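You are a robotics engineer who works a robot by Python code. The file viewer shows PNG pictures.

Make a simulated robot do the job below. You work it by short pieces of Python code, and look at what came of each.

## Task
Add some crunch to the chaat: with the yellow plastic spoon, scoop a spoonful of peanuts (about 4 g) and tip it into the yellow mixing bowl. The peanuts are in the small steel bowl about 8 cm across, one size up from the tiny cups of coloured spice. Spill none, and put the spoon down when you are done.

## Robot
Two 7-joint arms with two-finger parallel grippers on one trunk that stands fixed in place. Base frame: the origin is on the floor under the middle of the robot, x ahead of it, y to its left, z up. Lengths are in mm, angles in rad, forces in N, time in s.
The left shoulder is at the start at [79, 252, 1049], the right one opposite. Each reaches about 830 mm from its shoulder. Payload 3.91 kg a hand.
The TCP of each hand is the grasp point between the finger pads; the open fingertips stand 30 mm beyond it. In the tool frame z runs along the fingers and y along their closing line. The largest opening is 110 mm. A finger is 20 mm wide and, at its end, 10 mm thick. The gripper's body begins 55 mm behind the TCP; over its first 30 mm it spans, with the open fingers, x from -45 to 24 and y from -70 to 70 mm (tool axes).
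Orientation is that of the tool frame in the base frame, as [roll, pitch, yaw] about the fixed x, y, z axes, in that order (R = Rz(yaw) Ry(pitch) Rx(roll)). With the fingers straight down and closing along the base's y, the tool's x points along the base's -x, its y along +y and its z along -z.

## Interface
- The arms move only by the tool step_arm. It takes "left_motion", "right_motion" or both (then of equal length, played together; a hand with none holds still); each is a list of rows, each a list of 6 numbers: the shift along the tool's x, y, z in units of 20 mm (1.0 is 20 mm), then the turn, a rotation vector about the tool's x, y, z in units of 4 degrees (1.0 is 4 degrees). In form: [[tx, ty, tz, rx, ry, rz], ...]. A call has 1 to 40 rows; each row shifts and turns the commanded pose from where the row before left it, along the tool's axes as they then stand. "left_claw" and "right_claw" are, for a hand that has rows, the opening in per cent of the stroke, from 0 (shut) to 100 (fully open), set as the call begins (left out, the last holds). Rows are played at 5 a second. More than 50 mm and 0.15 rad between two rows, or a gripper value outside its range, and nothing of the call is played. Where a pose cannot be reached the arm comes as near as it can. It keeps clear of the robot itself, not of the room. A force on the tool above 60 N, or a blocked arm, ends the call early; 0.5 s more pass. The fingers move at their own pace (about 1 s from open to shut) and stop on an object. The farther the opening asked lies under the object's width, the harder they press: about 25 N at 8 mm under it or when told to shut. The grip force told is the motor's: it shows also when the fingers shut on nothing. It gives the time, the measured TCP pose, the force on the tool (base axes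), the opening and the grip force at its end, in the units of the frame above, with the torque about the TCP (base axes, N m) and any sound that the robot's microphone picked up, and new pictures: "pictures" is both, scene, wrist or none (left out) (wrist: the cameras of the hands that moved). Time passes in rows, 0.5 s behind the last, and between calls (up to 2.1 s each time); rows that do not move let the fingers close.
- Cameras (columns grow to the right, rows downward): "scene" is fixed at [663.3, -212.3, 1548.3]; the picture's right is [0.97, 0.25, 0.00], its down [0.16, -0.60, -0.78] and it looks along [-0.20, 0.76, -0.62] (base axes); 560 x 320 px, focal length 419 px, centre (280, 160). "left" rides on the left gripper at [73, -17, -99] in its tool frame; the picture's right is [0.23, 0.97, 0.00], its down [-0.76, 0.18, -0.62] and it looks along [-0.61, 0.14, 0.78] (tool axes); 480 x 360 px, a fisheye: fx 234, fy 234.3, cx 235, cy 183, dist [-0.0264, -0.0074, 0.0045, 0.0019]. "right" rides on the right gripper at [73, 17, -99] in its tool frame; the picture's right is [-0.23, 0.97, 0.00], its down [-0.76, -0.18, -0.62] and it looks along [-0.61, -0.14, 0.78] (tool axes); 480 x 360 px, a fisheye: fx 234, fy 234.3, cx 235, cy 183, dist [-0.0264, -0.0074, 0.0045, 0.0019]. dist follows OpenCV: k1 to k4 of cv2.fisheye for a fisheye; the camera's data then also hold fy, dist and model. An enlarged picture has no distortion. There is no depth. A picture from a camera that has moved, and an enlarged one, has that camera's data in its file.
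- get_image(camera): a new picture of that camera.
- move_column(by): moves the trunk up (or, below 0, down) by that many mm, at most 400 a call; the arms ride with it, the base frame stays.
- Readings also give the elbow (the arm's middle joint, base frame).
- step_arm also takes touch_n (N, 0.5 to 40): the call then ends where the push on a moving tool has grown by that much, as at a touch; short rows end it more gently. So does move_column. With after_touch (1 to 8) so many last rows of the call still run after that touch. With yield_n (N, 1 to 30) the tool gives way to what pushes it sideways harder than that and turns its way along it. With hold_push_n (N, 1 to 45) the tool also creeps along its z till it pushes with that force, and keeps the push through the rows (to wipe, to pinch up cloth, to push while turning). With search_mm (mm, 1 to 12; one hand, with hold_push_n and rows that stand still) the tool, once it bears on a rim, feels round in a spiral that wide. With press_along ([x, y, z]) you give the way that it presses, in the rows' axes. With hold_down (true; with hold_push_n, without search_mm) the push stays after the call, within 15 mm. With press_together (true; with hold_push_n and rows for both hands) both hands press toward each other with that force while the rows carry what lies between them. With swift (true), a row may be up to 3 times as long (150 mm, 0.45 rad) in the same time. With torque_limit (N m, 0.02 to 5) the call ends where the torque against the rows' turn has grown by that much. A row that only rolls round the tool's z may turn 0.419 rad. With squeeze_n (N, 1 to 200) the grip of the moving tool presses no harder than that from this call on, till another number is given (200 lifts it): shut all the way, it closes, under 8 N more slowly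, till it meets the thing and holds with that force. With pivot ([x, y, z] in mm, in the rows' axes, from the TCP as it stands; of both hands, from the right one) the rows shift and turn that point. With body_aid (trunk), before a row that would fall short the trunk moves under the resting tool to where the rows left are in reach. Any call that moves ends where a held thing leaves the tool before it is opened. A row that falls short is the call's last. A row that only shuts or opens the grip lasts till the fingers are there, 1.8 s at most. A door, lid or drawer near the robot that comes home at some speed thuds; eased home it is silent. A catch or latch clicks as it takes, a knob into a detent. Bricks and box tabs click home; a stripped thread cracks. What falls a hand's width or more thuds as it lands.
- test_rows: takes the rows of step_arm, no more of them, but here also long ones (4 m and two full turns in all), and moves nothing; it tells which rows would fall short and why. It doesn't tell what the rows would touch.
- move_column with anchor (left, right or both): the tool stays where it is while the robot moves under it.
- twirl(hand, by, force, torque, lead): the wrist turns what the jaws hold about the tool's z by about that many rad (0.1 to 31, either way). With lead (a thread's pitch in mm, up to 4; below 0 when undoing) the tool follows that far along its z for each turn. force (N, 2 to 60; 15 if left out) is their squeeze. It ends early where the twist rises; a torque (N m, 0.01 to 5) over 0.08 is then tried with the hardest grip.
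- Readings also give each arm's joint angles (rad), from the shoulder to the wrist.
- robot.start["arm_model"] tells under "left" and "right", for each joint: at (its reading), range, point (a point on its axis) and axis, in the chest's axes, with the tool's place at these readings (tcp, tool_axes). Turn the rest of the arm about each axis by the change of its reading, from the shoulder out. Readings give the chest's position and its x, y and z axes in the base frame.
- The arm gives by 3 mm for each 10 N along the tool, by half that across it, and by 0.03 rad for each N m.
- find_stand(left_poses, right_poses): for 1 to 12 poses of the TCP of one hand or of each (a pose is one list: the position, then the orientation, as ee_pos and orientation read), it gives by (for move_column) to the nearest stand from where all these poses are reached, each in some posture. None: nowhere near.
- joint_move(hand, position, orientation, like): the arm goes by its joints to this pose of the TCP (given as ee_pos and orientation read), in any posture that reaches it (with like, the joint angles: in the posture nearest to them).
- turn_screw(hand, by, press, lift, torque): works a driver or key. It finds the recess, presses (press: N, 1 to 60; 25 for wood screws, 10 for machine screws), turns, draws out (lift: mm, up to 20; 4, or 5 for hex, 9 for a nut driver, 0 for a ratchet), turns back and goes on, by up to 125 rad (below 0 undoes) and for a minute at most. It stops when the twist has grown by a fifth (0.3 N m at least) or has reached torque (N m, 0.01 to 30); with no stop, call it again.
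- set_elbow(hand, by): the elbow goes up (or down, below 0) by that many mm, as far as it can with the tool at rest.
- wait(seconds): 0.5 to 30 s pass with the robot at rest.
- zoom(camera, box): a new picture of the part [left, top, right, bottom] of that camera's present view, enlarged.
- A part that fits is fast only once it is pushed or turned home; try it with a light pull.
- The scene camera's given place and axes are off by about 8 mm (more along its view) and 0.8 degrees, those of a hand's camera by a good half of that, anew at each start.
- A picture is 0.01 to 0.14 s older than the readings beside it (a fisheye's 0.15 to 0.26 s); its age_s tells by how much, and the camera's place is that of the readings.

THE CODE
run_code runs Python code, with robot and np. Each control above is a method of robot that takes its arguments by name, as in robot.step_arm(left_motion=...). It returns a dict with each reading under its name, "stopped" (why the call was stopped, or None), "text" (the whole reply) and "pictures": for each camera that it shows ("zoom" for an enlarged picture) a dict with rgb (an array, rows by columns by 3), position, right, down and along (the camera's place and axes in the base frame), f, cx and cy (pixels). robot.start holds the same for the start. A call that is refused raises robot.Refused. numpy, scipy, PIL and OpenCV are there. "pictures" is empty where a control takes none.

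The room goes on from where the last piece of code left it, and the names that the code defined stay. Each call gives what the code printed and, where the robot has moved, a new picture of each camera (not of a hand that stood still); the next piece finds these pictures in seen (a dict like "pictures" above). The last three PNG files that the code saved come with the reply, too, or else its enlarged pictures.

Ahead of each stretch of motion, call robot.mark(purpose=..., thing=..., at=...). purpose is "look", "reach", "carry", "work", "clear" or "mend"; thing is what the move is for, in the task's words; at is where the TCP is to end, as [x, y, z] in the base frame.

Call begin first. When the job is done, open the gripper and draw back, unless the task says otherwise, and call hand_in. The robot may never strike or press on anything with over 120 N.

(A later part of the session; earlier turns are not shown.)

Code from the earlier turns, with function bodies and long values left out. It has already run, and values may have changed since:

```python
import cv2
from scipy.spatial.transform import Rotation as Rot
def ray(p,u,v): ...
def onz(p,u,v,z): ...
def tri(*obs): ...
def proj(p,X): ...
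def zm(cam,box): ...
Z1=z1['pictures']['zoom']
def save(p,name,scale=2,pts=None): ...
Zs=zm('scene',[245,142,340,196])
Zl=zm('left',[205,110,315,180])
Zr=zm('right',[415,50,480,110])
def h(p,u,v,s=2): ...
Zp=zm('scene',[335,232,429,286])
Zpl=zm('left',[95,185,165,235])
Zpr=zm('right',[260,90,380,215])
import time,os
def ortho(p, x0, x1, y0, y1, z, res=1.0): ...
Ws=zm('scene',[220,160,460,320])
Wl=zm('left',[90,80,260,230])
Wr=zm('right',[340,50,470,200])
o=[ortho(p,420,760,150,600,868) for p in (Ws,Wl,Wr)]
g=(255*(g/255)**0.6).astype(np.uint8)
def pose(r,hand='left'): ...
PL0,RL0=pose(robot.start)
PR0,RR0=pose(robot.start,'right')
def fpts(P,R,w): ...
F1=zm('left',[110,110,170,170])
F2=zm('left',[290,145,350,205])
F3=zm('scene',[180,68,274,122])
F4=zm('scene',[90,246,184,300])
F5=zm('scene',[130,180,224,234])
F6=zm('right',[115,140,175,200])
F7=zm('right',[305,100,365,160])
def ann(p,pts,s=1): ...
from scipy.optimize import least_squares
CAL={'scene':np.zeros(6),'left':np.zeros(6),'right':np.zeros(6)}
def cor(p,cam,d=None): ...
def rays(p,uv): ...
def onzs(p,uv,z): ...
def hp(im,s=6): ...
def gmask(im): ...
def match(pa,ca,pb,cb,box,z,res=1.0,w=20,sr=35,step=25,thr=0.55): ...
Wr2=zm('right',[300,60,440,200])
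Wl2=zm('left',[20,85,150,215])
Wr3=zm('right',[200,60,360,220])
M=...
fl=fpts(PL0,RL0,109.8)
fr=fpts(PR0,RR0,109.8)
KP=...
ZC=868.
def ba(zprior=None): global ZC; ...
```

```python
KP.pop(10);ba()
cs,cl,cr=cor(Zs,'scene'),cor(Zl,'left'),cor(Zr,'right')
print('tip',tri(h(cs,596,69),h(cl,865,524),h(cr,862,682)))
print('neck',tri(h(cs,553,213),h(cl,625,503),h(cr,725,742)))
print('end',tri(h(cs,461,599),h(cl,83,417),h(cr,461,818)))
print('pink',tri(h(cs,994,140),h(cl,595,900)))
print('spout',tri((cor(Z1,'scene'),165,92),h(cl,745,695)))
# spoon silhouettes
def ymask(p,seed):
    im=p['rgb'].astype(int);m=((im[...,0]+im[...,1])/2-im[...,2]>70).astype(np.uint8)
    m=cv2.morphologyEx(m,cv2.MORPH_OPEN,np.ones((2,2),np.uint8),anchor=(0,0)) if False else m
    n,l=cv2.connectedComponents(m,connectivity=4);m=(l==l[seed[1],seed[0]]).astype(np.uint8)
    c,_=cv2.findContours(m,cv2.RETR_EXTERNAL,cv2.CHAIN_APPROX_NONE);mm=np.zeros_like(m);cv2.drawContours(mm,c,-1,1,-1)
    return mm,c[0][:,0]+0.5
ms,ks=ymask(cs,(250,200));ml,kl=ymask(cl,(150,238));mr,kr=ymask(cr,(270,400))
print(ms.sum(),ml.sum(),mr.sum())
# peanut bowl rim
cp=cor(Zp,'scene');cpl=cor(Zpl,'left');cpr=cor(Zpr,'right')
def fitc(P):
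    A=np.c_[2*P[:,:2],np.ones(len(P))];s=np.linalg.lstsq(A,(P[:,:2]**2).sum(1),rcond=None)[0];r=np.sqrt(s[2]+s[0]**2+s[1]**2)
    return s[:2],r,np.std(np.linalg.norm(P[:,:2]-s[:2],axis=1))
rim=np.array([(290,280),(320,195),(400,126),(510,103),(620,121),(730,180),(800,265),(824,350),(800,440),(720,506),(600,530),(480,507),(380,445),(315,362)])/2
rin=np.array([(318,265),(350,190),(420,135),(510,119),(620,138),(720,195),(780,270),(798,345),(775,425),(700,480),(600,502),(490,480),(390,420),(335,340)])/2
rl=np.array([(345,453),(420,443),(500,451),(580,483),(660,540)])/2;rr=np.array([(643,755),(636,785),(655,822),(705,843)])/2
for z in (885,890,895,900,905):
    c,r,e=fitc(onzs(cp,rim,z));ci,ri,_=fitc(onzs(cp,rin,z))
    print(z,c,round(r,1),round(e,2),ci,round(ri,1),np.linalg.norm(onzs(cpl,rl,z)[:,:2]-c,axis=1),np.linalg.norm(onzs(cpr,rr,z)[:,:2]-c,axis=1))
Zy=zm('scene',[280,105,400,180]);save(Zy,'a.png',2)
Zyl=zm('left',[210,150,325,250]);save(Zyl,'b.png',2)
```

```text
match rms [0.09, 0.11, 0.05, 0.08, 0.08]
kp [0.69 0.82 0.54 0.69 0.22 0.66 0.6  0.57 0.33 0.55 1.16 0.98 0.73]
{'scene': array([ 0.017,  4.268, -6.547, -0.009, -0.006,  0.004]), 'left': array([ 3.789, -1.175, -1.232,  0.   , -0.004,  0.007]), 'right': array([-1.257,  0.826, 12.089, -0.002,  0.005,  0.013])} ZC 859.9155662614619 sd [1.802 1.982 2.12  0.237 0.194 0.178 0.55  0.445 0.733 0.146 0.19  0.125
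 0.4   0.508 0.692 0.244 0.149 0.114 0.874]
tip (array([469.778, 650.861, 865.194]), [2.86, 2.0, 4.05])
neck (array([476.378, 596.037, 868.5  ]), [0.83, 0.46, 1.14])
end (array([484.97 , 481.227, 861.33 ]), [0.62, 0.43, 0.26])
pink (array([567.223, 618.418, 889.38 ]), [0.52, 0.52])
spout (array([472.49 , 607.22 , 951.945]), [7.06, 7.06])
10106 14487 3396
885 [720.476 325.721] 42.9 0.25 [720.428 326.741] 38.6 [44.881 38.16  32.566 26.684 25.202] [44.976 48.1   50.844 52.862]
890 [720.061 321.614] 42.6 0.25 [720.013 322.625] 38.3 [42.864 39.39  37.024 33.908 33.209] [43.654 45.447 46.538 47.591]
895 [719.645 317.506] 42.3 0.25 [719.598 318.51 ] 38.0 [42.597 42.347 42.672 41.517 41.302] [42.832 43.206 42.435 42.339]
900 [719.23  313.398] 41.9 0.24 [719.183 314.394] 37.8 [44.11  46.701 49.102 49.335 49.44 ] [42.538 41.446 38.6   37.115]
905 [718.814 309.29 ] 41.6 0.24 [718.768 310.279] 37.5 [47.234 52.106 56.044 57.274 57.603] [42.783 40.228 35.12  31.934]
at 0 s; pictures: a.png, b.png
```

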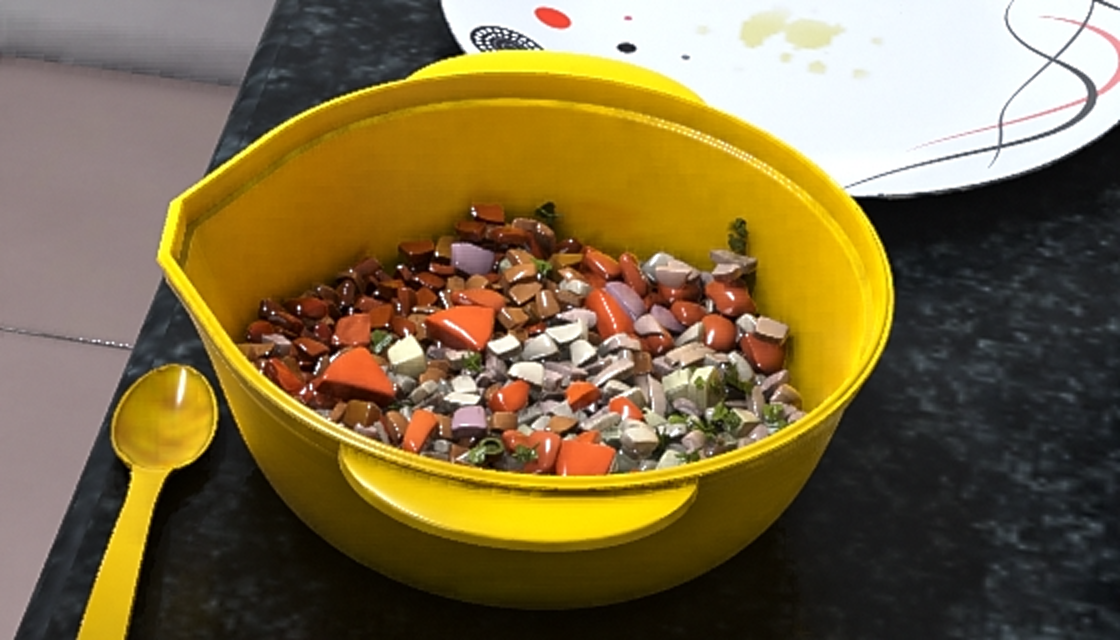

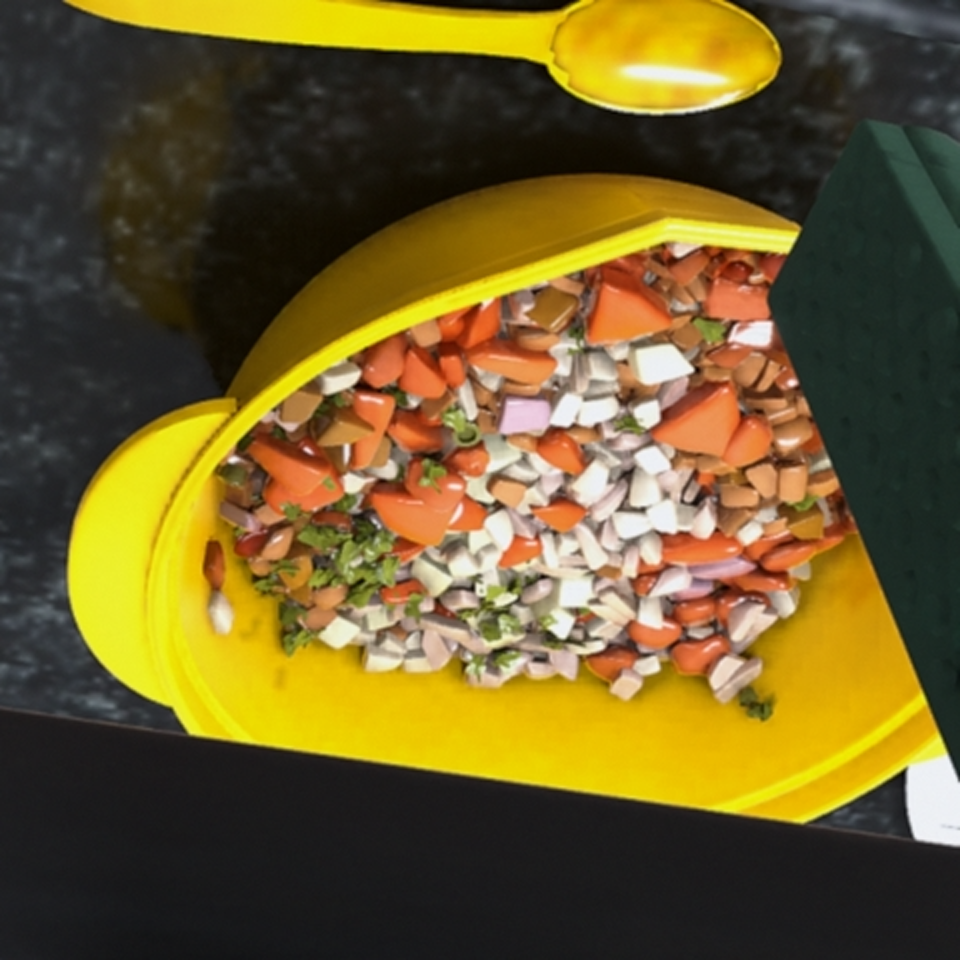

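```python
cy=cor(Zy,'scene');cyl=cor(Zyl,'left')
print('spout corner',tri(h(cy,157,258),h(cyl,665,222)))
print('handle root',tri(h(cy,340,450),h(cyl,236,403)))
yr=np.array([(400,81),(520,71),(650,90),(770,135),(860,205),(893,290),(870,370),(790,442),(690,477),(560,488),(430,472),(330,437)])/2
yl=np.array([(236,413),(190,480),(160,560),(158,640),(185,730),(805,822),(900,768)])/2
for z in (935,940,945,950):
    c,r,e=fitc(onzs(cy,yr,z));print(z,c,r,e,np.linalg.norm(onzs(cyl,yl,z)[:,:2]-c,axis=1))
print('handle',onzs(cyl,np.array([(225,400),(150,425),(90,490),(68,570),(90,645),(165,705)])/2,940))
# spoon frame
E=np.array([485.0,481.2]);N=np.array([476.4,596.0]);u=(N-E)/np.linalg.norm(N-E);w_=np.array([u[1],-u[0]])
print('axis',u,np.degrees(np.arctan2(u[1],u[0])))
from scipy.ndimage import map_coordinates
def ins(p,m,P):
    uv=proj(p,P);return map_coordinates(m.astype(float),[uv[:,1]-0.5,uv[:,0]-0.5],order=1)>0.5
ws=np.arange(-25,25,0.2);zs=np.arange(855,890,0.2)
for s in list(range(0,175,6)):
    W,Zz=np.meshgrid(ws,zs);P=np.stack([E[0]+s*u[0]+W.ravel()*w_[0],E[1]+s*u[1]+W.ravel()*w_[1],Zz.ravel()],1)
    a=ins(cs,ms,P).reshape(W.shape);b=ins(cl,ml,P).reshape(W.shape);k=a&b
    if k.sum()==0: print(s,None);continue
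    wd=k.sum(1)*0.2;i=np.where(wd>=wd.max()-0.41)[0]
    print(s,'width %.1f z %.1f..%.1f lat %.1f'%(wd.max(),zs[i[0]],zs[i[-1]],W[i][k[i]].mean()))
print('peanut scale mm/px(2x)',np.linalg.norm(cp['position']-[720,318,878])/cp['f']/2)
print('outer base',[ (z,np.linalg.norm(onzs(cpl,np.array([(420,375),(520,360),(620,388),(690,450),(712,510)])/2,z)[:,:2]-[719.6,317.6],axis=1)) for z in (860,865,870,880)])
print('outer base',[ (z,np.linalg.norm(onzs(cp,np.array([(310,420),(340,490),(420,560),(550,600),(660,582),(740,520)])/2,z)[:,:2]-[719.6,317.6],axis=1)) for z in (860,865,870,880)])
import shutil;print(shutil.which('gcc'),shutil.which('cc'))
```

```text
spout corner (array([474.382, 607.099, 939.022]), [0.03, 0.03])
handle root (array([542.111, 538.879, 933.449]), [0.44, 0.44])
935 [580.792 636.901] 103.39982864277651 0.4038763098013741 [105.027 104.656 104.982 105.633 108.712 103.884 101.965]
940 [581.48  629.925] 102.55786887229257 0.4005876427932441 [101.522  99.786  98.649  98.067 100.134 101.914 102.001]
945 [582.168 622.949] 101.71590910181156 0.39729897578512074 [ 98.49   95.336  92.625  90.676  91.598 100.437 102.487]
950 [582.856 615.973] 100.87394933133154 0.3940103087769964 [ 95.975  91.367  86.975  83.508  83.115  99.474 103.418]
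handle [[535.872 534.748 940.   ]
 [546.013 521.02  940.   ]
 [567.131 512.193 940.   ]
 [592.435 511.884 940.   ]
 [615.869 521.243 940.   ]
 [632.939 542.701 940.   ]]
axis [-0.075  0.997] 94.28419029192962
0 None
6 width 13.8 z 866.2..869.2 lat -0.7
12 width 14.4 z 870.0..872.4 lat -0.6
18 width 14.4 z 872.2..875.4 lat -0.8
24 width 14.8 z 873.6..875.6 lat -0.6
30 width 14.4 z 874.0..876.0 lat -0.6
36 width 13.8 z 874.2..876.8 lat -0.6
42 width 13.4 z 874.6..876.8 lat -0.6
48 width 13.0 z 874.4..877.0 lat -0.6
54 width 12.8 z 874.4..876.8 lat -0.5
60 width 12.2 z 873.6..875.8 lat -0.5
66 width 11.4 z 873.2..876.4 lat -0.5
72 width 11.0 z 872.8..876.0 lat -0.5
78 width 10.8 z 872.6..875.4 lat -0.4
84 width 10.2 z 871.4..874.4 lat -0.5
90 width 9.8 z 871.4..873.6 lat -0.5
96 width 9.6 z 870.4..873.0 lat -0.4
102 width 10.0 z 869.6..871.6 lat -0.5
108 width 10.6 z 869.4..881.8 lat -2.1
114 width 15.6 z 876.4..879.4 lat -4.5
120 width 23.0 z 869.6..874.6 lat -1.4
126 width 28.4 z 868.2..870.2 lat -0.2
132 width 31.0 z 867.8..869.0 lat -0.4
138 width 32.0 z 866.8..868.6 lat -0.0
144 width 31.4 z 866.6..868.6 lat 0.1
150 width 29.2 z 866.0..868.2 lat 0.2
156 width 25.8 z 863.0..865.0 lat 1.4
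162 width 21.0 z 858.6..860.6 lat 2.9
168 width 15.6 z 855.0..856.6 lat 4.6
174 width 5.2 z 855.0..855.0 lat 7.5
peanut scale mm/px(2x) 0.17334713331919174
outer base [(860, array([33.473, 31.126, 30.77 , 30.554, 33.163])), (865, array([35.591, 36.199, 36.473, 34.584, 34.181])), (870, array([38.547, 41.465, 42.191, 39.094, 36.22 ])), (880, array([46.292, 52.344, 53.655, 49.011, 42.713]))]
outer base [(860, array([35.461, 33.792, 31.704, 31.066, 32.304, 35.82 ])), (865, array([36.341, 36.06 , 35.139, 34.602, 34.644, 36.164])), (870, array([37.601, 38.565, 38.624, 38.171, 37.22 , 36.921])), (880, array([41.107, 44.121, 45.7  , 45.373, 42.911, 39.561]))]
None None
at 0 s; pictures: none, as the robot has not moved
```

```python
AM=robot.start['arm_model']['left']
CH=np.array(robot.start['chest position']);CA=np.array(robot.start['chest axes']).T
lo,hi=np.array(AM['range']).T
def fk(q,CH_=None,CA_=None,am=AM):
    CH_=CH if CH_ is None else CH_;CA_=CA if CA_ is None else CA_
    R=np.eye(3);t=np.zeros(3);pts=[]
    for i in range(7):
        a=np.array(am['axis'][i]);p=np.array(am['point'][i]);pts.append(R@p+t)
        Ri=Rot.from_rotvec(a/np.linalg.norm(a)*(q[i]-am['at'][i])).as_matrix()
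        t=t+R@(p-Ri@p);R=R@Ri
    return CH_+CA_@(R@np.array(am['tcp'])+t),CA_@R@np.array(am['tool_axes']).T,CH_+np.array(pts)@CA_.T
q0=np.array(robot.start['left_joint angles']);print(fk(q0))
pp=np.array(AM['point']);print(np.linalg.norm(pp[3]-pp[1]),np.linalg.norm(pp[5]-pp[3]),np.linalg.norm(pp[5]-AM['tcp']))
rad=np.radians
def spoonR(az,phi,roll=0): return Rot.from_euler('ZYX',[az,phi,roll],degrees=True).as_matrix()  # x: to the tip, z: up out of hollow
def graspT(tau,kind,s_tcp=16):
    t=rad(tau);z=np.array([np.sin(t),0,-np.cos(t)]);x=np.array([-np.cos(t),0,-np.sin(t)])*(1 if kind=='A' else -1)
    Rg=np.stack([x,np.cross(z,x),z],1);pg=np.array([s_tcp-170,0,30*np.cos(t)+10*np.sin(t)+2-8])
    return pg,Rg # TCP in spoon frame (origin: tip)
def tcp_of(tip,Rs,G): return np.array(tip)+Rs@G[0],Rs@G[1]
def p6(P,R): return [float(v) for v in P]+[float(v) for v in Rot.from_matrix(R).as_euler('xyz')]
PB=np.array([719.6,317.6,860.]);YB=np.array([581,634,938.])
for kind,tau in (('A',35),('A',42),('B',45),('B',55)):
    G=graspT(tau,kind)
    for az in (0,30,60,90):
        d=np.array([np.cos(rad(az)),np.sin(rad(az)),0])
        ps=[tcp_of([471.7,650.7,868],spoonR(94.3,0),G),tcp_of(PB-22*d+[0,0,40],spoonR(az,62),G),tcp_of(PB-10*d+[0,0,3],spoonR(az,58),G),tcp_of(PB+30*d+[0,0,5],spoonR(az,30),G),tcp_of(PB+34*d+[0,0,50],spoonR(az,0),G)]
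        r=robot.find_stand(left_poses=[p6(*p) for p in ps])
        print(kind,tau,az,[round(np.linalg.norm(P-190*R[:,2]-[79,252,1049])) for P,R in ps],r['text'][:200])
```

```text
(array([ 373.364,  490.547, 1125.745]), array([[-1.   , -0.   ,  0.   ],
       [ 0.   ,  1.   ,  0.001],
       [-0.   ,  0.001, -1.   ]]), array([[  79.2  ,  181.596, 1049.092],
       [  79.214,  251.596, 1049.092],
       [  73.454,  340.287, 1094.511],
       [  87.797,  543.549, 1211.373],
       [ 180.744,  544.034, 1255.069],
       [ 373.242,  490.309, 1315.799],
       [ 373.368,  490.378, 1260.825]]))
334.1287925336576 308.56832306638347 190.05020389360283
A 35 0 [434, 678, 661, 547, 419] by: None
A 35 30 [434, 677, 660, 557, 447] by: None
A 35 60 [434, 673, 659, 596, 544] by: None
A 35 90 [434, 667, 658, 650, 662] by: None
A 42 0 [431, 659, 640, 523, 400] by: None
A 42 30 [431, 660, 641, 536, 431] by: None
A 42 60 [431, 663, 648, 585, 539] by: None
A 42 90 [431, 667, 657, 651, 666] by: None
B 45 0 [430, 650, 630, 513, 392] by: None
B 45 30 [430, 652, 633, 527, 425] by: None
B 45 60 [430, 658, 643, 581, 537] by: None
B 45 90 [430, 667, 657, 652, 668] by: None
B 55 0 [429, 618, 597, 478, 371] by: None
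B 55 30 [429, 623, 603, 497, 408] by: None
B 55 60 [429, 641, 625, 566, 532] by: None
B 55 90 [429, 667, 657, 655, 674] by: None
at 0 s; pictures: scene
```

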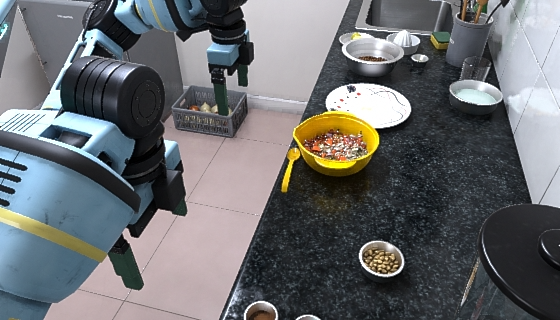

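```python
def fs(*ps): return robot.find_stand(left_poses=[p6(*p) for p in ps])['text']
for kind,tau in (('A',0),('A',20),('A',35),('A',45),('B',0),('B',30),('B',45),('B',55)):
    G=graspT(tau,kind);print(kind,tau,'grasp',fs(tcp_of([471.7,650.7,868],spoonR(94.3,0),G)))
for kind,tau in (('A',20),('A',35),('B',55)):
    G=graspT(tau,kind)
    for az in (0,45,90):
        d=np.array([np.cos(rad(az)),np.sin(rad(az)),0])
        ps=[tcp_of(PB-22*d+[0,0,40],spoonR(az,62),G),tcp_of(PB-10*d+[0,0,3],spoonR(az,58),G),tcp_of(PB+30*d+[0,0,5],spoonR(az,30),G),tcp_of(PB+34*d+[0,0,50],spoonR(az,0),G)]
        print(kind,tau,az,[fs(p) for p in ps])
```

```text
A 0 grasp by: 0.0
A 20 grasp by: 0.0
A 35 grasp by: 0.0
A 45 grasp by: 0.0
B 0 grasp by: 0.0
B 30 grasp by: 0.0
B 45 grasp by: 0.0
B 55 grasp by: 0.0
A 20 0 ['by: None', 'by: None', 'by: 0.0', 'by: 0.0']
A 20 45 ['by: None', 'by: None', 'by: 0.0', 'by: 0.0']
A 20 90 ['by: None', 'by: None', 'by: None', 'by: None']
A 35 0 ['by: None', 'by: None', 'by: 0.0', 'by: 0.0']
A 35 45 ['by: None', 'by: None', 'by: 0.0', 'by: 0.0']
A 35 90 ['by: None', 'by: None', 'by: None', 'by: None']
B 55 0 ['by: None', 'by: 0.0', 'by: 0.0', 'by: 0.0']
B 55 45 ['by: None', 'by: None', 'by: 0.0', 'by: 0.0']
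B 55 90 ['by: None', 'by: None', 'by: None', 'by: None']
at 0 s; pictures: scene
```

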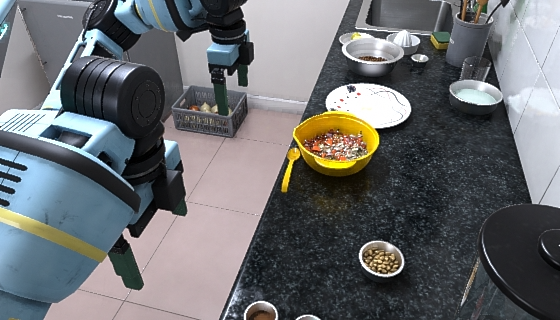

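```python
for q4 in (0.035,0.1,0.2,0.3,0.5,0.7,1.0,1.5,2.0,2.5):
    q=q0.copy();q[3]=q4;_,_,pt=fk(q);print(q4,round(np.linalg.norm(pt[5]-pt[1]),1),end='; ')
print()
Rh=spoonR(0,0)@graspT(50,'A')[1]
for z in (750,850,950,1000,1050,1100,1150,1200,1250,1300):
    out=[]
    for x in range(640,780,10):
        r=robot.find_stand(left_poses=[p6(np.array([x,252,z])+190*Rh[:,2],Rh)])
        out.append((x,r['by']))
        if r['by'] is None: break
    print(z,out)
```

```text
0.035 640.8; 0.1 642.1; 0.2 642.7; 0.3 641.7; 0.5 634.9; 0.7 621.8; 1.0 590.5; 1.5 509.5; 2.0 396.9; 2.5 259.9; 
750 [(640, -200.0), (650, -300.0), (660, -300.0), (670, -300.0), (680, -300.0), (690, -300.0), (700, -300.0), (710, -300.0), (720, -300.0), (730, -300.0), (740, -300.0), (750, -300.0), (760, -300.0), (770, None)]
850 [(640, -200.0), (650, -300.0), (660, -300.0), (670, -300.0), (680, -300.0), (690, -300.0), (700, -300.0), (710, -300.0), (720, -300.0), (730, -300.0), (740, -300.0), (750, -300.0), (760, None)]
950 [(640, -200.0), (650, -200.0), (660, -200.0), (670, -200.0), (680, -200.0), (690, -200.0), (700, -200.0), (710, -200.0), (720, -200.0), (730, -300.0), (740, None)]
1000 [(640, -200.0), (650, -200.0), (660, -200.0), (670, -200.0), (680, -200.0), (690, -200.0), (700, -200.0), (710, -200.0), (720, None)]
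1050 [(640, -100.0), (650, -100.0), (660, -100.0), (670, -100.0), (680, -100.0), (690, -100.0), (700, -100.0), (710, None)]
1100 [(640, 0.0), (650, 0.0), (660, 0.0), (670, 0.0), (680, 0.0), (690, -100.0), (700, None)]
1150 [(640, 0.0), (650, 0.0), (660, 0.0), (670, 0.0), (680, 0.0), (690, None)]
1200 [(640, 0.0), (650, 0.0), (660, 0.0), (670, 0.0), (680, None)]
1250 [(640, 100.0), (650, 100.0), (660, 100.0), (670, None)]
1300 [(640, 100.0), (650, 100.0), (660, None)]
at 0 s; pictures: scene
```

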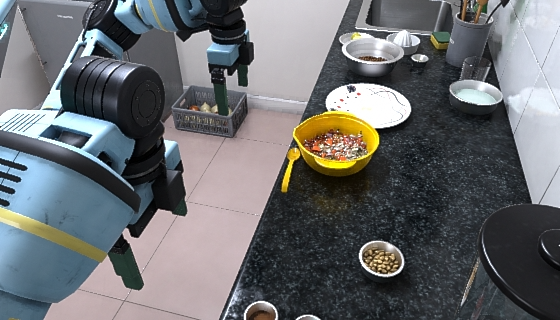

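```python
def rows_from(P,R,poses):
    out=[]
    for Pn,Rn in poses:
        out.append([float(v) for v in np.r_[R.T@(Pn-P)/20,np.degrees(Rot.from_matrix(R.T@Rn).as_rotvec())/4]]);P,R=Pn,Rn
    return out
TIP0=np.array([471.7,650.7,868])
def whole(kind,tau,az,phi0,azd=50,roll=100):
    G=graspT(tau,kind);d=np.array([np.cos(rad(az)),np.sin(rad(az)),0]);dd=np.array([np.cos(rad(azd)),np.sin(rad(azd)),0])
    L=[(TIP0+[0,-30,70],spoonR(94.3,0)),(TIP0,spoonR(94.3,0)),(TIP0+[0,-80,40],spoonR(94.3,0)),(np.array([500,560,980]),spoonR(75,10)),
       (PB-30*d+[0,0,50],spoonR(az,phi0)),(PB-8*d+[0,0,3],spoonR(az,phi0)),(PB+30*d+[0,0,5],spoonR(az,27)),(PB+20*d+[0,0,40],spoonR(az,0)),(PB+20*d+[0,0,110],spoonR(az,0)),
       (YB+25*dd+[0,0,30],spoonR(azd,0)),(YB+25*dd+[0,0,-10],spoonR(azd,50,0))]
    return [tcp_of(t,R,G) for t,R in L]
for kind,tau,az,phi in (('A',45,0,55),('A',50,0,58),('A',45,20,55),('A',40,10,52),('B',55,10,60)):
    r=robot.test_rows(left_motion=rows_from(PL0,RL0,whole(kind,tau,az,phi)));print(kind,tau,az,phi,r['text'],'\n')
print(r.keys())
```

```text
A 45 0 55 left hand would fall short: row 5, 6 (row 5: joint 2 at its end (1 is at the shoulder); short by 10.0 mm and 0.07 rad; another posture of the arm reaches the last pose; with body_aid the robot looks for a place from which the rows are in reach) 

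A 50 0 58 left hand would fall short: row 5, 6 (row 5: joint 2 at its end (1 is at the shoulder); short by 11.0 mm and 0.07 rad; another posture of the arm reaches the last pose; with body_aid the robot looks for a place from which the rows are in reach) 

A 45 20 55 left hand would fall short: row 5, 6, 7 (row 5: joint 2 at its end (1 is at the shoulder); short by 20.0 mm and 0.105 rad; another posture of the arm reaches the last pose; with body_aid the robot looks for a place from which the rows are in reach) 

A 40 10 52 left hand would fall short: row 5, 6 (row 5: joint 2, 6 at its end (1 is at the shoulder); short by 12.0 mm and 0.087 rad; another posture of the arm reaches the last pose; with body_aid the robot looks for a place from which the rows are in reach) 

B 55 10 60 left hand would fall short: row 5, 6 (row 5: joint 2 at its end (1 is at the shoulder); short by 10.0 mm and 0.07 rad; another posture of the arm reaches the last pose; with body_aid the robot looks for a place from which the rows are in reach) 

dict_keys(['stopped', 'text', 'left hand would fall short', 'pictures'])
at 0 s; pictures: scene
```

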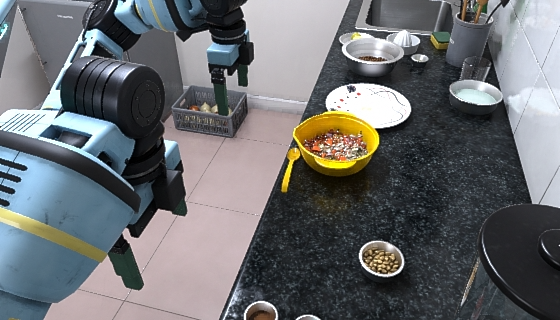

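```python
for kind,tau,az,phi in (('A',50,0,52),('A',50,-20,55),('A',50,-40,55),('A',50,-40,60),('A',45,-20,50),('A',45,-40,52),('A',45,-60,55),('A',45,0,48),('B',55,-20,58)):
    r=robot.test_rows(left_motion=rows_from(PL0,RL0,whole(kind,tau,az,phi)));print(kind,tau,az,phi,r['text'][:140],'\n')
def ik(P,R,qi,wq=0.0,qref=None):
    qref=qi if qref is None else qref
    def f(q):
        p,r,_=fk(q);return np.r_[(p-P),300*Rot.from_matrix(r@R.T).as_rotvec(),wq*(q-qref)]
    s=least_squares(f,np.clip(qi,lo+1e-3,hi-1e-3),bounds=(lo,hi));return s.x,np.linalg.norm(s.fun[:6])
q=q0
for P,R in whole('A',50,-20,55):
    q,e=ik(P,R,q,0.5);pt=fk(q)[2];print(q,round(e,1),'elbow',pt[3].round(),'wrist',pt[5].round())
```

```text
A 50 0 52 every row is in reach 

A 50 -20 55 left hand would fall short: row 6 (row 6: joint 2 at its end (1 is at the shoulder); short by 9.0 mm and 0.0 rad; another posture of the arm 

A 50 -40 55 left hand would fall short: row 6 (row 6: joint 2 at its end (1 is at the shoulder); short by 46.0 mm and 0.017 rad; another posture of the  

A 50 -40 60 left hand would fall short: row 5, 6, 7 (row 5: joint 2 at its end (1 is at the shoulder); short by 18.0 mm and 0.192 rad; another posture o 

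A 45 -20 50 every row is in reach 

A 45 -40 52 left hand would fall short: row 6 (row 6: joint 2 at its end (1 is at the shoulder); short by 47.0 mm and 0.017 rad; another posture of the  

A 45 -60 55 left hand would fall short: row 5, 6, 7 (row 5: joint 2 at its end (1 is at the shoulder); short by 22.0 mm and 0.262 rad; another posture o 

A 45 0 48 every row is in reach 

B 55 -20 58 left hand would fall short: row 5, 6, 7 (row 5: joint 7 at its end (1 is at the shoulder); short by 11.0 mm and 0.122 rad; another posture o 

[-0.072  2.491  0.343  1.898  1.543 -1.573  2.451] 0.0 elbow [ 265.  445. 1248.] wrist [ 494.  322. 1081.]
[-0.215  2.446  0.289  1.871  1.421 -1.468  2.526] 0.0 elbow [ 285.  458. 1212.] wrist [ 494.  352. 1011.]
[-0.191  2.566  0.442  1.926  1.584 -1.592  2.597] 0.0 elbow [ 298.  422. 1236.] wrist [ 494.  272. 1051.]
[ 0.18   2.338  0.49   2.085  1.581 -1.592  2.159] 0.0 elbow [ 197.  481. 1261.] wrist [ 430.  299. 1173.]
[-0.5    2.566  1.172  0.929  1.962 -1.814 -0.049] 0.0 elbow [ 344.  410. 1178.] wrist [ 640.  347. 1237.]
[-0.754  2.566  1.569  0.896  1.646 -1.881 -0.021] 1.7 elbow [ 366.  408. 1119.] wrist [ 659.  339. 1190.]
[-0.894  2.156  1.664  1.542  1.536 -1.356  0.216] 0.0 elbow [ 287.  512. 1073.] wrist [ 558.  376. 1128.]
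[-1.076  1.817  1.647  1.944  1.244 -0.744  0.405] 0.0 elbow [ 189.  567. 1042.] wrist [ 457.  413. 1043.]
[-0.956  1.833  1.722  1.924  1.379 -0.907  0.345] 0.0 elbow [ 194.  565. 1058.] wrist [ 457.  413. 1113.]
[-0.948  1.676  1.722  2.093  0.802 -1.632  1.402] 0.0 elbow [ 144.  579. 1057.] wrist [ 404.  424. 1111.]
[-0.644  2.149  1.692  0.845  1.433 -2.007  0.706] 0.0 elbow [ 272.  514. 1123.] wrist [ 544.  590. 1249.]
at 0 s; pictures: scene
```

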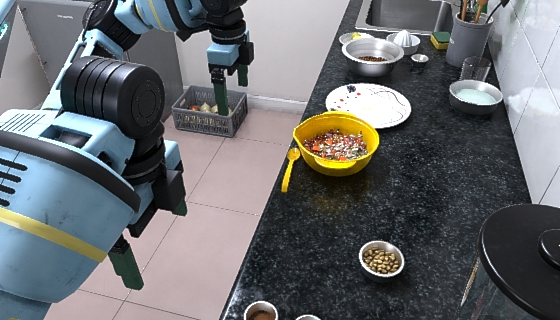

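```python
for uv in [(632,260),(470,206),(560,236),(695,290),(725,362),(420,245),(372,262),(345,325),(722,414)]:
    o,d=ray(cp,uv[0]/2,uv[1]/2);a=d[:2]@d[:2];b=2*d[:2]@(o[:2]-PB[:2]);c=((o[:2]-PB[:2])**2).sum()-31.5**2
    D=b*b-4*a*c
    if D>0: print(uv,o+d*(-b+np.sqrt(D))/2/a-PB)
src='''
import numpy as np
from scipy.spatial import cKDTree
# spoon frame: origin tip, x to the tip, z up
def spoon_sdf(depth=6.5):
    X,Y=np.meshgrid(np.arange(-120,0.1,0.3),np.arange(-16,16.1,0.3),indexing='ij')
    e=((X+27.5)/26.7)**2+(Y/(15.2*(1-0.12*(X+27.5)/27.5)))**2
    a=e<=1;b=(~a)&(X<-45)&(abs(Y)<4.5)
    P=np.r_[np.c_[X[a],Y[a],-depth*(1-e[a])**0.85-0.7],np.c_[X[b],Y[b],-1+0.11*(-X[b]-54).clip(0)]]
    g=np.stack(np.meshgrid(np.arange(-110,8,0.5),np.arange(-23,23,0.5),np.arange(-15,13,0.5),indexing='ij'),-1)
    d,i=cKDTree(P).query(g.reshape(-1,3),distance_upper_bound=7);i=np.minimum(i,len(P)-1)
    Q=P[i];n=g.reshape(-1,3)-Q;n/=np.linalg.norm(n,axis=1,keepdims=True)+1e-9
    off=(n*Q).sum(1);off[~np.isfinite(d)]=-1e4
    return np.c_[n,off].reshape(g.shape[:3]+(4,))
def cr(a,b): return np.stack([a[:,1]*b[:,2]-a[:,2]*b[:,1],a[:,2]*b[:,0]-a[:,0]*b[:,2],a[:,0]*b[:,1]-a[:,1]*b[:,0]],1)
def dot(a,b): return np.einsum('ij,ij->i',a,b)
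r=4.15;hl=2.6
def sim(st,SD,path,T,mu=0.5,dt=4e-4,snaps=0):
    x,u=[a.copy() for a in st];N=len(x);v=np.zeros((N+1,3));w=np.zeros((N+1,3));k=4e5;I=11.;out=[]
    n=int(T/dt);i3=np.tile(np.arange(N),2);s3=np.repeat([-hl,hl],N)[:,None];xi=np.zeros((N*N+6*N,3));old=np.zeros(0,int)
    PT=np.array([path(t) for t in np.linspace(0,1,n+1)])
    for it in range(n):
        if it%25==0: pr=cKDTree(x).query_pairs(15.5,output_type='ndarray');A,B=pr[:,0],pr[:,1]
        d=x[A]-x[B];ua,ub=u[A],u[B];b=dot(ua,ub);c=dot(ua,d);f=dot(ub,d)
        s=((b*f-c)/(1.02-b*b)).clip(-hl,hl);t=(b*s+f).clip(-hl,hl);s=(b*t-c).clip(-hl,hl)
        e=d+ua*s[:,None]-ub*t[:,None];L=np.sqrt(dot(e,e));m=L<2*r;nn=e[m]/L[m,None]
        ra=ua[m]*s[m,None]-nn*r;rb=ub[m]*t[m,None]+nn*r
        o=u[i3]*s3;p=x[i3]+o;rho=np.hypot(p[:,0],p[:,1])+1e-9
        qa=(rho-(27.5+0.1*p[:,2])).clip(0);qb=(8-p[:,2]).clip(0);q=np.hypot(qa,qb)+1e-9
        pw=q-(7-r);nw=np.stack([-qa/q*p[:,0]/rho,-qa/q*p[:,1]/rho,qb/q],1)
        hi=p[:,2]>35
        if hi.any():
            a_=(38-rho[hi]).clip(0);b_=p[hi,2]-35;l=np.hypot(a_,b_);pw[hi]=r-l;nw[hi]=np.stack([-a_/l*p[hi,0]/rho[hi],-a_/l*p[hi,1]/rho[hi],b_/l],1)
        ou=rho>43
        if ou.any(): pw[ou]=r-p[ou,2];nw[ou]=[0,0,1]
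        tx,tz,ph=PT[it];vx,vz,vp=(PT[it+1]-PT[it])/dt;C,S=np.cos(ph),np.sin(ph);R=np.array([[C,0,S],[0,1,0],[-S,0,C]])
        pl=(p-[tx,0,tz])@R;ix=np.rint((pl-[-110,-23,-15])*2).astype(int).clip(0,np.array(SD.shape[:3])-1);g=SD[ix[:,0],ix[:,1],ix[:,2]]
        ps=r+0.9-(dot(g[:,:3],pl)-g[:,3]);m1=pw>0;m2=ps>0;ns=g[m2,:3]@R.T
        a=np.concatenate([A[m],i3[m1],i3[m2]]);n0=len(nn);Nn=np.concatenate([nn,nw[m1],ns]);pen=np.concatenate([2*r-L[m],pw[m1],ps[m2]])
        Ra=np.concatenate([ra,o[m1]-nw[m1]*r,o[m2]-ns*r]);ids=np.concatenate([A[m]*N+B[m],N*N+np.nonzero(m1)[0],N*N+2*N+np.nonzero(m2)[0]])
        vr=v[a]+cr(w[a],Ra);Bm=B[m];vr[:n0]-=v[Bm]+cr(w[Bm],rb)
        if len(ns):
            c_=p[m2]-ns*r;vr[-len(ns):,0]-=vx+vp*(c_[:,2]-tz);vr[-len(ns):,2]-=vz-vp*(c_[:,0]-tx)
        vn=dot(vr,Nn);fn=(k*pen-300*vn).clip(0);vt=vr-vn[:,None]*Nn
        z=xi[ids];z=z-dot(z,Nn)[:,None]*Nn+vt*dt;ft=-0.3*k*z-80*vt;l=np.sqrt(dot(ft,ft))+1e-9;sc=np.minimum(1,mu*fn/l)[:,None];ft*=sc
        xi[old]=0;xi[ids]=z*sc;old=ids;F=fn[:,None]*Nn+ft
        W=np.zeros((N,6));np.add.at(W,np.concatenate([a,Bm]),np.concatenate([np.concatenate([F,cr(Ra,F)],1),-np.concatenate([F[:n0],cr(rb,F[:n0])],1)]))
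        W[:,2]-=9810;v[:N]+=W[:,:3]*dt;w[:N]+=W[:,3:]/I*dt;w*=1-25*dt
        x+=v[:N]*dt;u+=cr(w[:N],u)*dt;u/=np.sqrt(dot(u,u))[:,None]
        if snaps and (it+1)%(n//snaps)==0: out.append((x.copy(),u.copy(),PT[it]))
    return (x,u),out
'''
open('dem.py','w').write(src);exec(src.replace('def dot','def dot'),DEM:={})
t=time.time();SD=DEM['spoon_sdf']();print(time.time()-t)
def bed(N,seed):
    g=np.random.default_rng(seed);x=[]
    while len(x)<N:
        p=np.r_[g.uniform(-28,28,2),g.uniform(8,25+len(x)*1.2)]
        if np.hypot(*p[:2])<28 and (not x or np.linalg.norm(np.array(x)-p,axis=1).min()>12): x.append(p)
    u=g.normal(size=(N,3));u/=np.linalg.norm(u,axis=1,keepdims=True)
    return DEM['sim']((np.array(x),u),SD,lambda t:(0,300,0),0.7,mu=0.4)[0]
t=time.time();b0=bed(70,0);print(time.time()-t,np.sort(b0[0][:,2]))
```

```text
(632, 260) [13.08  28.656 16.089]
(470, 206) [-14.579  27.923  22.504]
(560, 236) [ 1.102 31.481 15.207]
(695, 290) [23.133 21.38  20.369]
(725, 362) [29.249 11.694 15.559]
(420, 245) [-21.613  22.916  16.094]
(372, 262) [-29.328  11.494  23.15 ]
(722, 414) [30.404  8.237  6.532]
2.7375054359436035
0.5948128700256348 [ 5.104  5.105  5.109  5.11   5.11   5.115  5.116  5.116  5.176  5.186
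  5.254  5.259  5.335  5.499  5.576  5.611  5.66   5.671  5.791  5.818
  5.892  6.833  6.947  7.194  7.288  7.32   7.362  8.139  8.326  8.642
 10.413 10.567 10.585 10.736 10.775 11.993 12.231 12.428 12.648 12.671
 12.684 12.773 13.158 13.372 13.387 13.497 13.515 13.62  13.625 13.901
 13.976 14.441 15.121 15.194 15.611 15.624 16.101 16.519 16.568 16.889
 17.237 17.539 18.158 18.166 18.448 18.753 19.013 19.117 20.576 21.81 ]
at 0 s; pictures: none, as the robot has not moved
```

```python
from scipy.interpolate import PchipInterpolator
X,Y=np.meshgrid(np.arange(-120,0.1,1.),np.arange(-16,16.1,1.),indexing='ij')
e=((X+27.5)/27.5)**2+(Y/(16*(1-0.12*(X+27.5)/27.5)))**2;a=e<=1;b=(~a)&(X<-45)&(abs(Y)<=5)
SPts=np.r_[np.c_[X[a],Y[a],-7*(1-e[a])**0.7-1.4],np.c_[X[a],Y[a],-6.5*(1-e[a])],np.c_[X[b],Y[b],-3+0.11*(-X[b]-54).clip(0)]]
def cupd(p):
    rho=np.hypot(p[:,0],p[:,1]);z=p[:,2]
    d=7-np.hypot((rho-(27.5+0.1*z)).clip(0),(8-z).clip(0))
    return np.where(z>35,np.hypot(np.maximum((38-rho).clip(0),(rho-42.3).clip(0)),z-35),np.maximum(d,z-35))
def clear(tx,tz,ph):
    p=SPts@spoonR(0,ph).T+[tx,0,tz];d=cupd(p);n=(p[:,0]<-20)
    return round(float(d[n].min()),1),round(float(d[~n].min()) if (~n).any() else 99,1)
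def mkpath(W):
    W=np.array(W,float);s=np.r_[0,np.cumsum(np.sqrt((np.diff(W[:,:2],axis=0)**2).sum(1)+(np.diff(W[:,2])*0.8)**2))];f=PchipInterpolator(s/s[-1],W)
    return f,s[-1]
def trial(W,beds,mu=0.5,speed=45):
    f,L=mkpath(W);ts=np.linspace(0,1,400);F=f(ts);out=[]
    for b in beds:
        (x,u),_=DEM['sim'](b,SD,lambda t:(np.interp(t*1.05,ts,F[:,0]),np.interp(t*1.05,ts,F[:,1]),rad(np.interp(t*1.05,ts,F[:,2]))),L/speed,mu=mu)
        sp=(np.hypot(x[:,0],x[:,1])>42)&(x[:,2]<36)
        out.append((int((x[:,2]>38).sum()),int(sp.sum())))
    return out
W1=[(-24,36,50),(-10,18,50),(2,4,48),(15,3.5,37),(28,4,29.5),(31.5,11,24),(32,22,14.5),(27,32,6),(20,41,0),(20,50,-2)]
W2=[(-27,36,60),(-17,18,60),(-8,4,59),(2,3.5,48),(15,3.5,37),(28,4,29.5),(31.5,11,24),(32,22,14.5),(27,32,6),(20,41,0),(20,50,-2)]
for W in (W1,W2): print([clear(*w) for w in W])
beds=[b0]+[bed(n,s) for n,s in((68,1),(72,2),(66,3))]
t=time.time()
for mu in (0.3,0.6):
    print(mu,trial(W1,beds,mu),trial(W2,beds,mu),time.time()-t)
```

```text
[(5.4, 99), (2.2, 7.0), (4.0, 2.1), (4.3, 1.1), (4.3, 1.2), (5.3, 4.1), (3.7, 4.7), (2.0, 7.0), (3.4, 7.0), (10.4, 17.4)]
[(5.2, 99), (1.3, 7.0), (2.8, 2.3), (3.8, 1.6), (4.3, 1.1), (4.3, 1.2), (5.3, 4.1), (3.7, 4.7), (2.0, 7.0), (3.4, 7.0), (10.4, 17.4)]
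0.3 [(8, 0), (9, 0), (7, 0), (9, 1)] [(9, 0), (10, 0), (10, 0), (10, 1)] 21.81951594352722
0.6 [(7, 0), (10, 0), (9, 0), (8, 1)] [(11, 0), (9, 0), (11, 0), (8, 1)] 42.20811891555786
at 0 s; pictures: none, as the robot has not moved
```

```python
def clean(b):
    k=np.hypot(b[0][:,0],b[0][:,1])<38;return b[0][k],b[1][k]
print([int((np.hypot(b[0][:,0],b[0][:,1])>38).sum()) for b in beds])
beds=[clean(b) for b in beds+[bed(n,s) for n,s in((64,4),(70,5),(66,6),(68,7))]]
W1=[(-23,36,50),(-9,18,50),(2,4,48),(15,3.5,37),(28,4,29.5),(31.5,11,24),(32,22,14.5),(27,32,6.5),(20,41,0),(20,50,-2)]
W3=[(-23,36,50),(-9,18,50),(2,4,48),(15,3.5,37),(28,4,29.5),(31.5,11,24),(30,20,16),(22,29,9),(17,40,0),(17,50,-2)]
W4=[(a-2,b+1.5,c) for a,b,c in W1]
W5=[(a+2,b,c) for a,b,c in W1]
t=time.time()
for W in (W1,W3,W4,W5):
    print(trial(W,beds,0.5,speed=50),round(time.time()-t))
```

```text
[0, 0, 0, 1]
[(9, 0), (7, 0), (10, 0), (9, 0), (11, 0), (8, 0), (7, 0), (9, 0)] 18
[(8, 0), (7, 0), (9, 0), (8, 0), (8, 0), (9, 0), (6, 0), (9, 0)] 35
[(7, 0), (7, 0), (8, 0), (8, 0), (7, 0), (9, 0), (8, 0), (6, 0)] 52
[(7, 0), (11, 0), (8, 0), (10, 0), (10, 0), (10, 0), (6, 0), (8, 0)] 69
at 0 s; pictures: none, as the robot has not moved
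```

```python
Zc=cor(zm('scene',[155,10,260,70]),'scene')
pts=np.array([PL0+RL0@np.array(v) for v in ([73,-17,-99],[100,-17,-99],[73,-17,-130],[100,-17,-130],[0,0,-135],[0,0,-190])])
save(ann(Zc,pts,2),'a.png',1);print(proj(Zc,pts)*2)
```

```text
[[ 371.294  316.027]
 [ 232.741  301.469]
 [ 345.744  145.635]
 [ 203.922  131.913]
 [ 771.769  118.843]
 [ 742.753 -209.046]]
at 0 s; pictures: a.png
```

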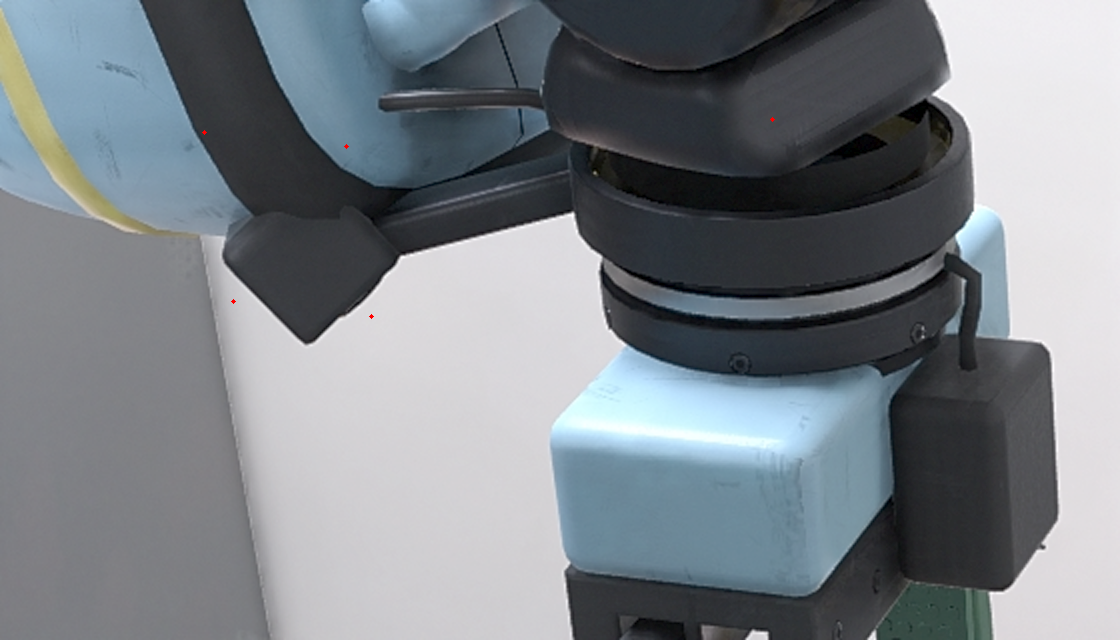

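```python
from scipy.spatial.transform import RotationSpline
from scipy.interpolate import CubicSpline
def ease(n,a=0.25,b=0.3):
    t=(np.arange(400)+.5)/400;v=np.minimum(1,np.minimum(t/max(a,1e-6),(1-t)/max(b,1e-6)));v=np.sin(v*np.pi/2)
    s=np.r_[0,np.cumsum(v)];return np.interp(np.arange(1,n+1)/n,np.linspace(0,1,401),s/s[-1])
def curve(poses,n,a=0.25,b=0.3,wr=300):
    P=np.array([p for p,_ in poses]);Rs=Rot.from_matrix([r for _,r in poses])
    d=np.hypot(np.linalg.norm(np.diff(P,axis=0),axis=1),wr*(Rs[:-1].inv()*Rs[1:]).magnitude());s=np.r_[0,np.cumsum(d)];s/=s[-1]
    f=PchipInterpolator(s,P);g=RotationSpline(s,Rs)
    return [(f(t),g(t).as_matrix()) for t in ease(n,a,b)]
def scurve(W,n,G,a=0.25,b=0.3,wr=3.0):
    # W rows: tip x,y,z, az, pitch, roll
    W=np.array(W,float);d=np.sqrt((np.diff(W[:,:3],axis=0)**2).sum(1)+((np.diff(W[:,3:],axis=0)*wr)**2).sum(1));s=np.r_[0,np.cumsum(d)]
    f=PchipInterpolator(s/s[-1],W);return [tcp_of(w[:3],spoonR(*w[3:]),G) for w in f(ease(n,a,b))]
def lim(rows):
    r=np.array(rows);return round(np.linalg.norm(r[:,:3],axis=1).max()*20,1),round(rad(np.linalg.norm(r[:,3:],axis=1).max()*4),3)
G=graspT(50,'A',15);AZ0=94.2
TIP0=np.array([484.4,481.2,868])+170*spoonR(AZ0,0)[:,0]
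Pg,Rg=tcp_of(TIP0,spoonR(AZ0,0),G);print(Pg,TIP0)
Ppre=Pg+np.array([0,0,50])-12*spoonR(AZ0,0)[:,0]
app=curve([(PL0,RL0),(Ppre,Rg)],19);print(lim(rows_from(PL0,RL0,app)))
def cupW(w,az): return [*(PB+[w[0]*np.cos(rad(az)),w[0]*np.sin(rad(az)),w[1]]),az,w[2],0]
def wp(w,G_=None): return tcp_of(np.array(w[:3],float),spoonR(*w[3:]),G if G_ is None else G_)
for az in (10,0,-10,-20):
  for roll in (100,-100):
    L=app[1::2]+[app[-1],(Pg,Rg),wp([*(TIP0+[0,-15,25]),AZ0,0,0]),wp([480,560,920,85,5,0]),wp([560,450,940,55,20,0]),wp([660,350,930,20,40,0])]+[wp(cupW(w,az)) for w in W3]+[wp([700,430,960,15,0,0]),wp([620,590,990,40,0,0]),wp([595,650,940,50,28,0]),wp([595,650,935,50,30,roll/2]),wp([595,650,930,50,30,roll])]
    print(az,roll,robot.test_rows(left_motion=rows_from(PL0,RL0,L))['text'][:150])
```

```text
[483.301 496.16  888.944] [471.95  650.743 868.   ]
(np.float64(14.3), np.float64(0.119))
10 100 every row is in reach
10 -100 every row is in reach
0 100 every row is in reach
0 -100 every row is in reach
-10 100 every row is in reach
-10 -100 every row is in reach
-20 100 every row is in reach
-20 -100 every row is in reach
at 0 s; pictures: scene
```

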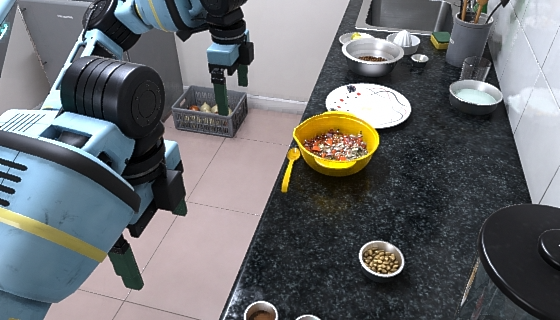

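```python
CMD=[PL0.copy(),RL0.copy()];LOG=[]
def go(poses,claw=None,**k):
    rows=rows_from(*CMD,poses)
    if claw is not None:k['left_claw']=claw
    r=robot.step_arm(left_motion=rows,**k);P,R=pose(r);LOG.append(r)
    print(r['text']);print('err',P-poses[-1][0],np.degrees(Rot.from_matrix(R@poses[-1][1].T).as_rotvec()))
    CMD[:]=[P,R] if r['stopped'] else [poses[-1][0].copy(),poses[-1][1].copy()]
    return r
def mark(p,t,P): robot.mark(purpose=p,thing=t,at=[round(float(v),1) for v in P])
mark('reach','yellow plastic spoon',Pg)
r=go(app,40)
```

```text
time_s: 4.3
left_ee_pos: [482.5, 484.3, 938.2]
left_orientation: [-3.137, 0.871, -1.488]
left_ft_force: [-1.0, -0.1, 0.2]
left_moment: [0.01, 0.0, -0.02]
left_width: 43.6
left_grip_force: 0.1
left_joint angles: [-0.159, 2.356, 0.442, 1.89, 1.414, -1.66, 2.449]
left_elbow: [264.2, 478.8, 1210.8]
right_ee_pos: [425.4, 73.3, 1158.7]
right_orientation: [3.141, 0.003, -3.141]
right_ft_force: [-0.5, -0.2, 0.0]
right_moment: [-0.01, 0.0, -0.01]
right_width: 109.8
right_grip_force: 0.0
right_joint angles: [2.621, -0.086, -1.204, 1.203, -1.208, 2.011, -1.681]
right_elbow: [366.3, -195.4, 1207.9]
left joints allow a turn about the tool's z of: [5.411, -0.524]
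trunk travel left (down, up): [-311.0, 204.0]
chest position: [62.9, 0.2, 1057.9]
chest axes: [[0.8379, 0.0, -0.5459], [0.0, 1.0, 0.0], [0.5459, 0.0, 0.8379]]
err [-1.68   0.108 -0.744] [-0.082 -0.176  0.342]
at 4 s; pictures: scene, left
```

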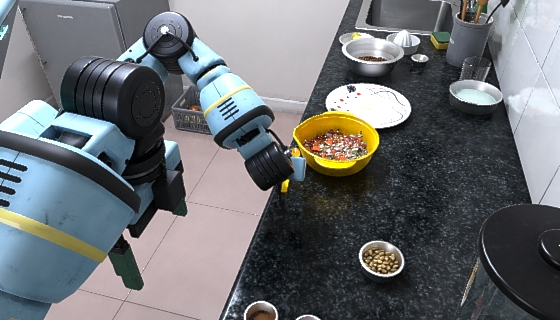

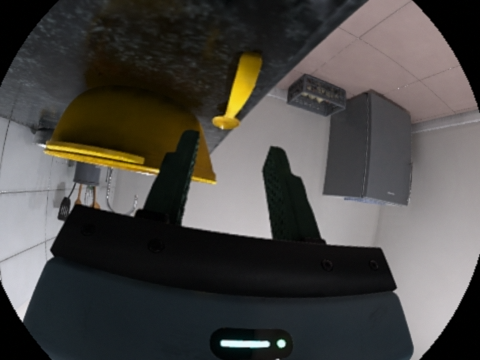

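```python
H1=zm('left',[190,45,285,140]);H1w=zm('left',[90,0,290,130])
P1,R1=pose(r)
M.append(match(Wl,'left',H1w,'left',(460,680,410,560),ZC,res=0.7,sr=12,step=18,thr=0.6))
ba()
cs,cl,cr=cor(Zs,'scene'),cor(Zl,'left'),cor(Zr,'right');c1=cor(H1,'left')
prof=[(0,861.5,13.5),(6,868,13.8),(12,871.5,14.4),(24,875,14.6),(36,876,13.8),(48,876,13),(72,875,11),(96,872,9.6),(115,869,10),(140,868,32),(170,868,0)]
Rs=spoonR(AZ0,0)
pts=np.array([[*(TIP0+(s-170)*Rs[:,0]+k*w/2*Rs[:,1])[:2],z] for s,z,w in prof for k in(-1,1)])
save(ann(c1,np.r_[pts,fpts(P1,R1,43.6)],2),'a.png',1)
```

```text
left left 7 [-1.264 -3.368  0.923] [1.032 0.269]
match rms [0.14, 0.14, 0.09, 0.12, 0.14, 0.29]
kp [0.94 0.97 0.59 0.3  0.2  0.73 0.31 0.48 1.2  1.48 1.22 1.3  1.14]
{'scene': array([ 2.246,  2.661, -7.45 , -0.012, -0.009,  0.005]), 'left': array([ 3.176, -0.819, -0.444,  0.003, -0.003,  0.007]), 'right': array([-1.237,  0.624, 12.645, -0.002,  0.004,  0.012])} ZC 858.3606123909559 sd [1.771 1.586 1.838 0.176 0.191 0.165 0.453 0.436 0.507 0.13  0.161 0.122
 0.317 0.486 0.618 0.23  0.118 0.106 0.529]
at 4 s; pictures: a.png
```

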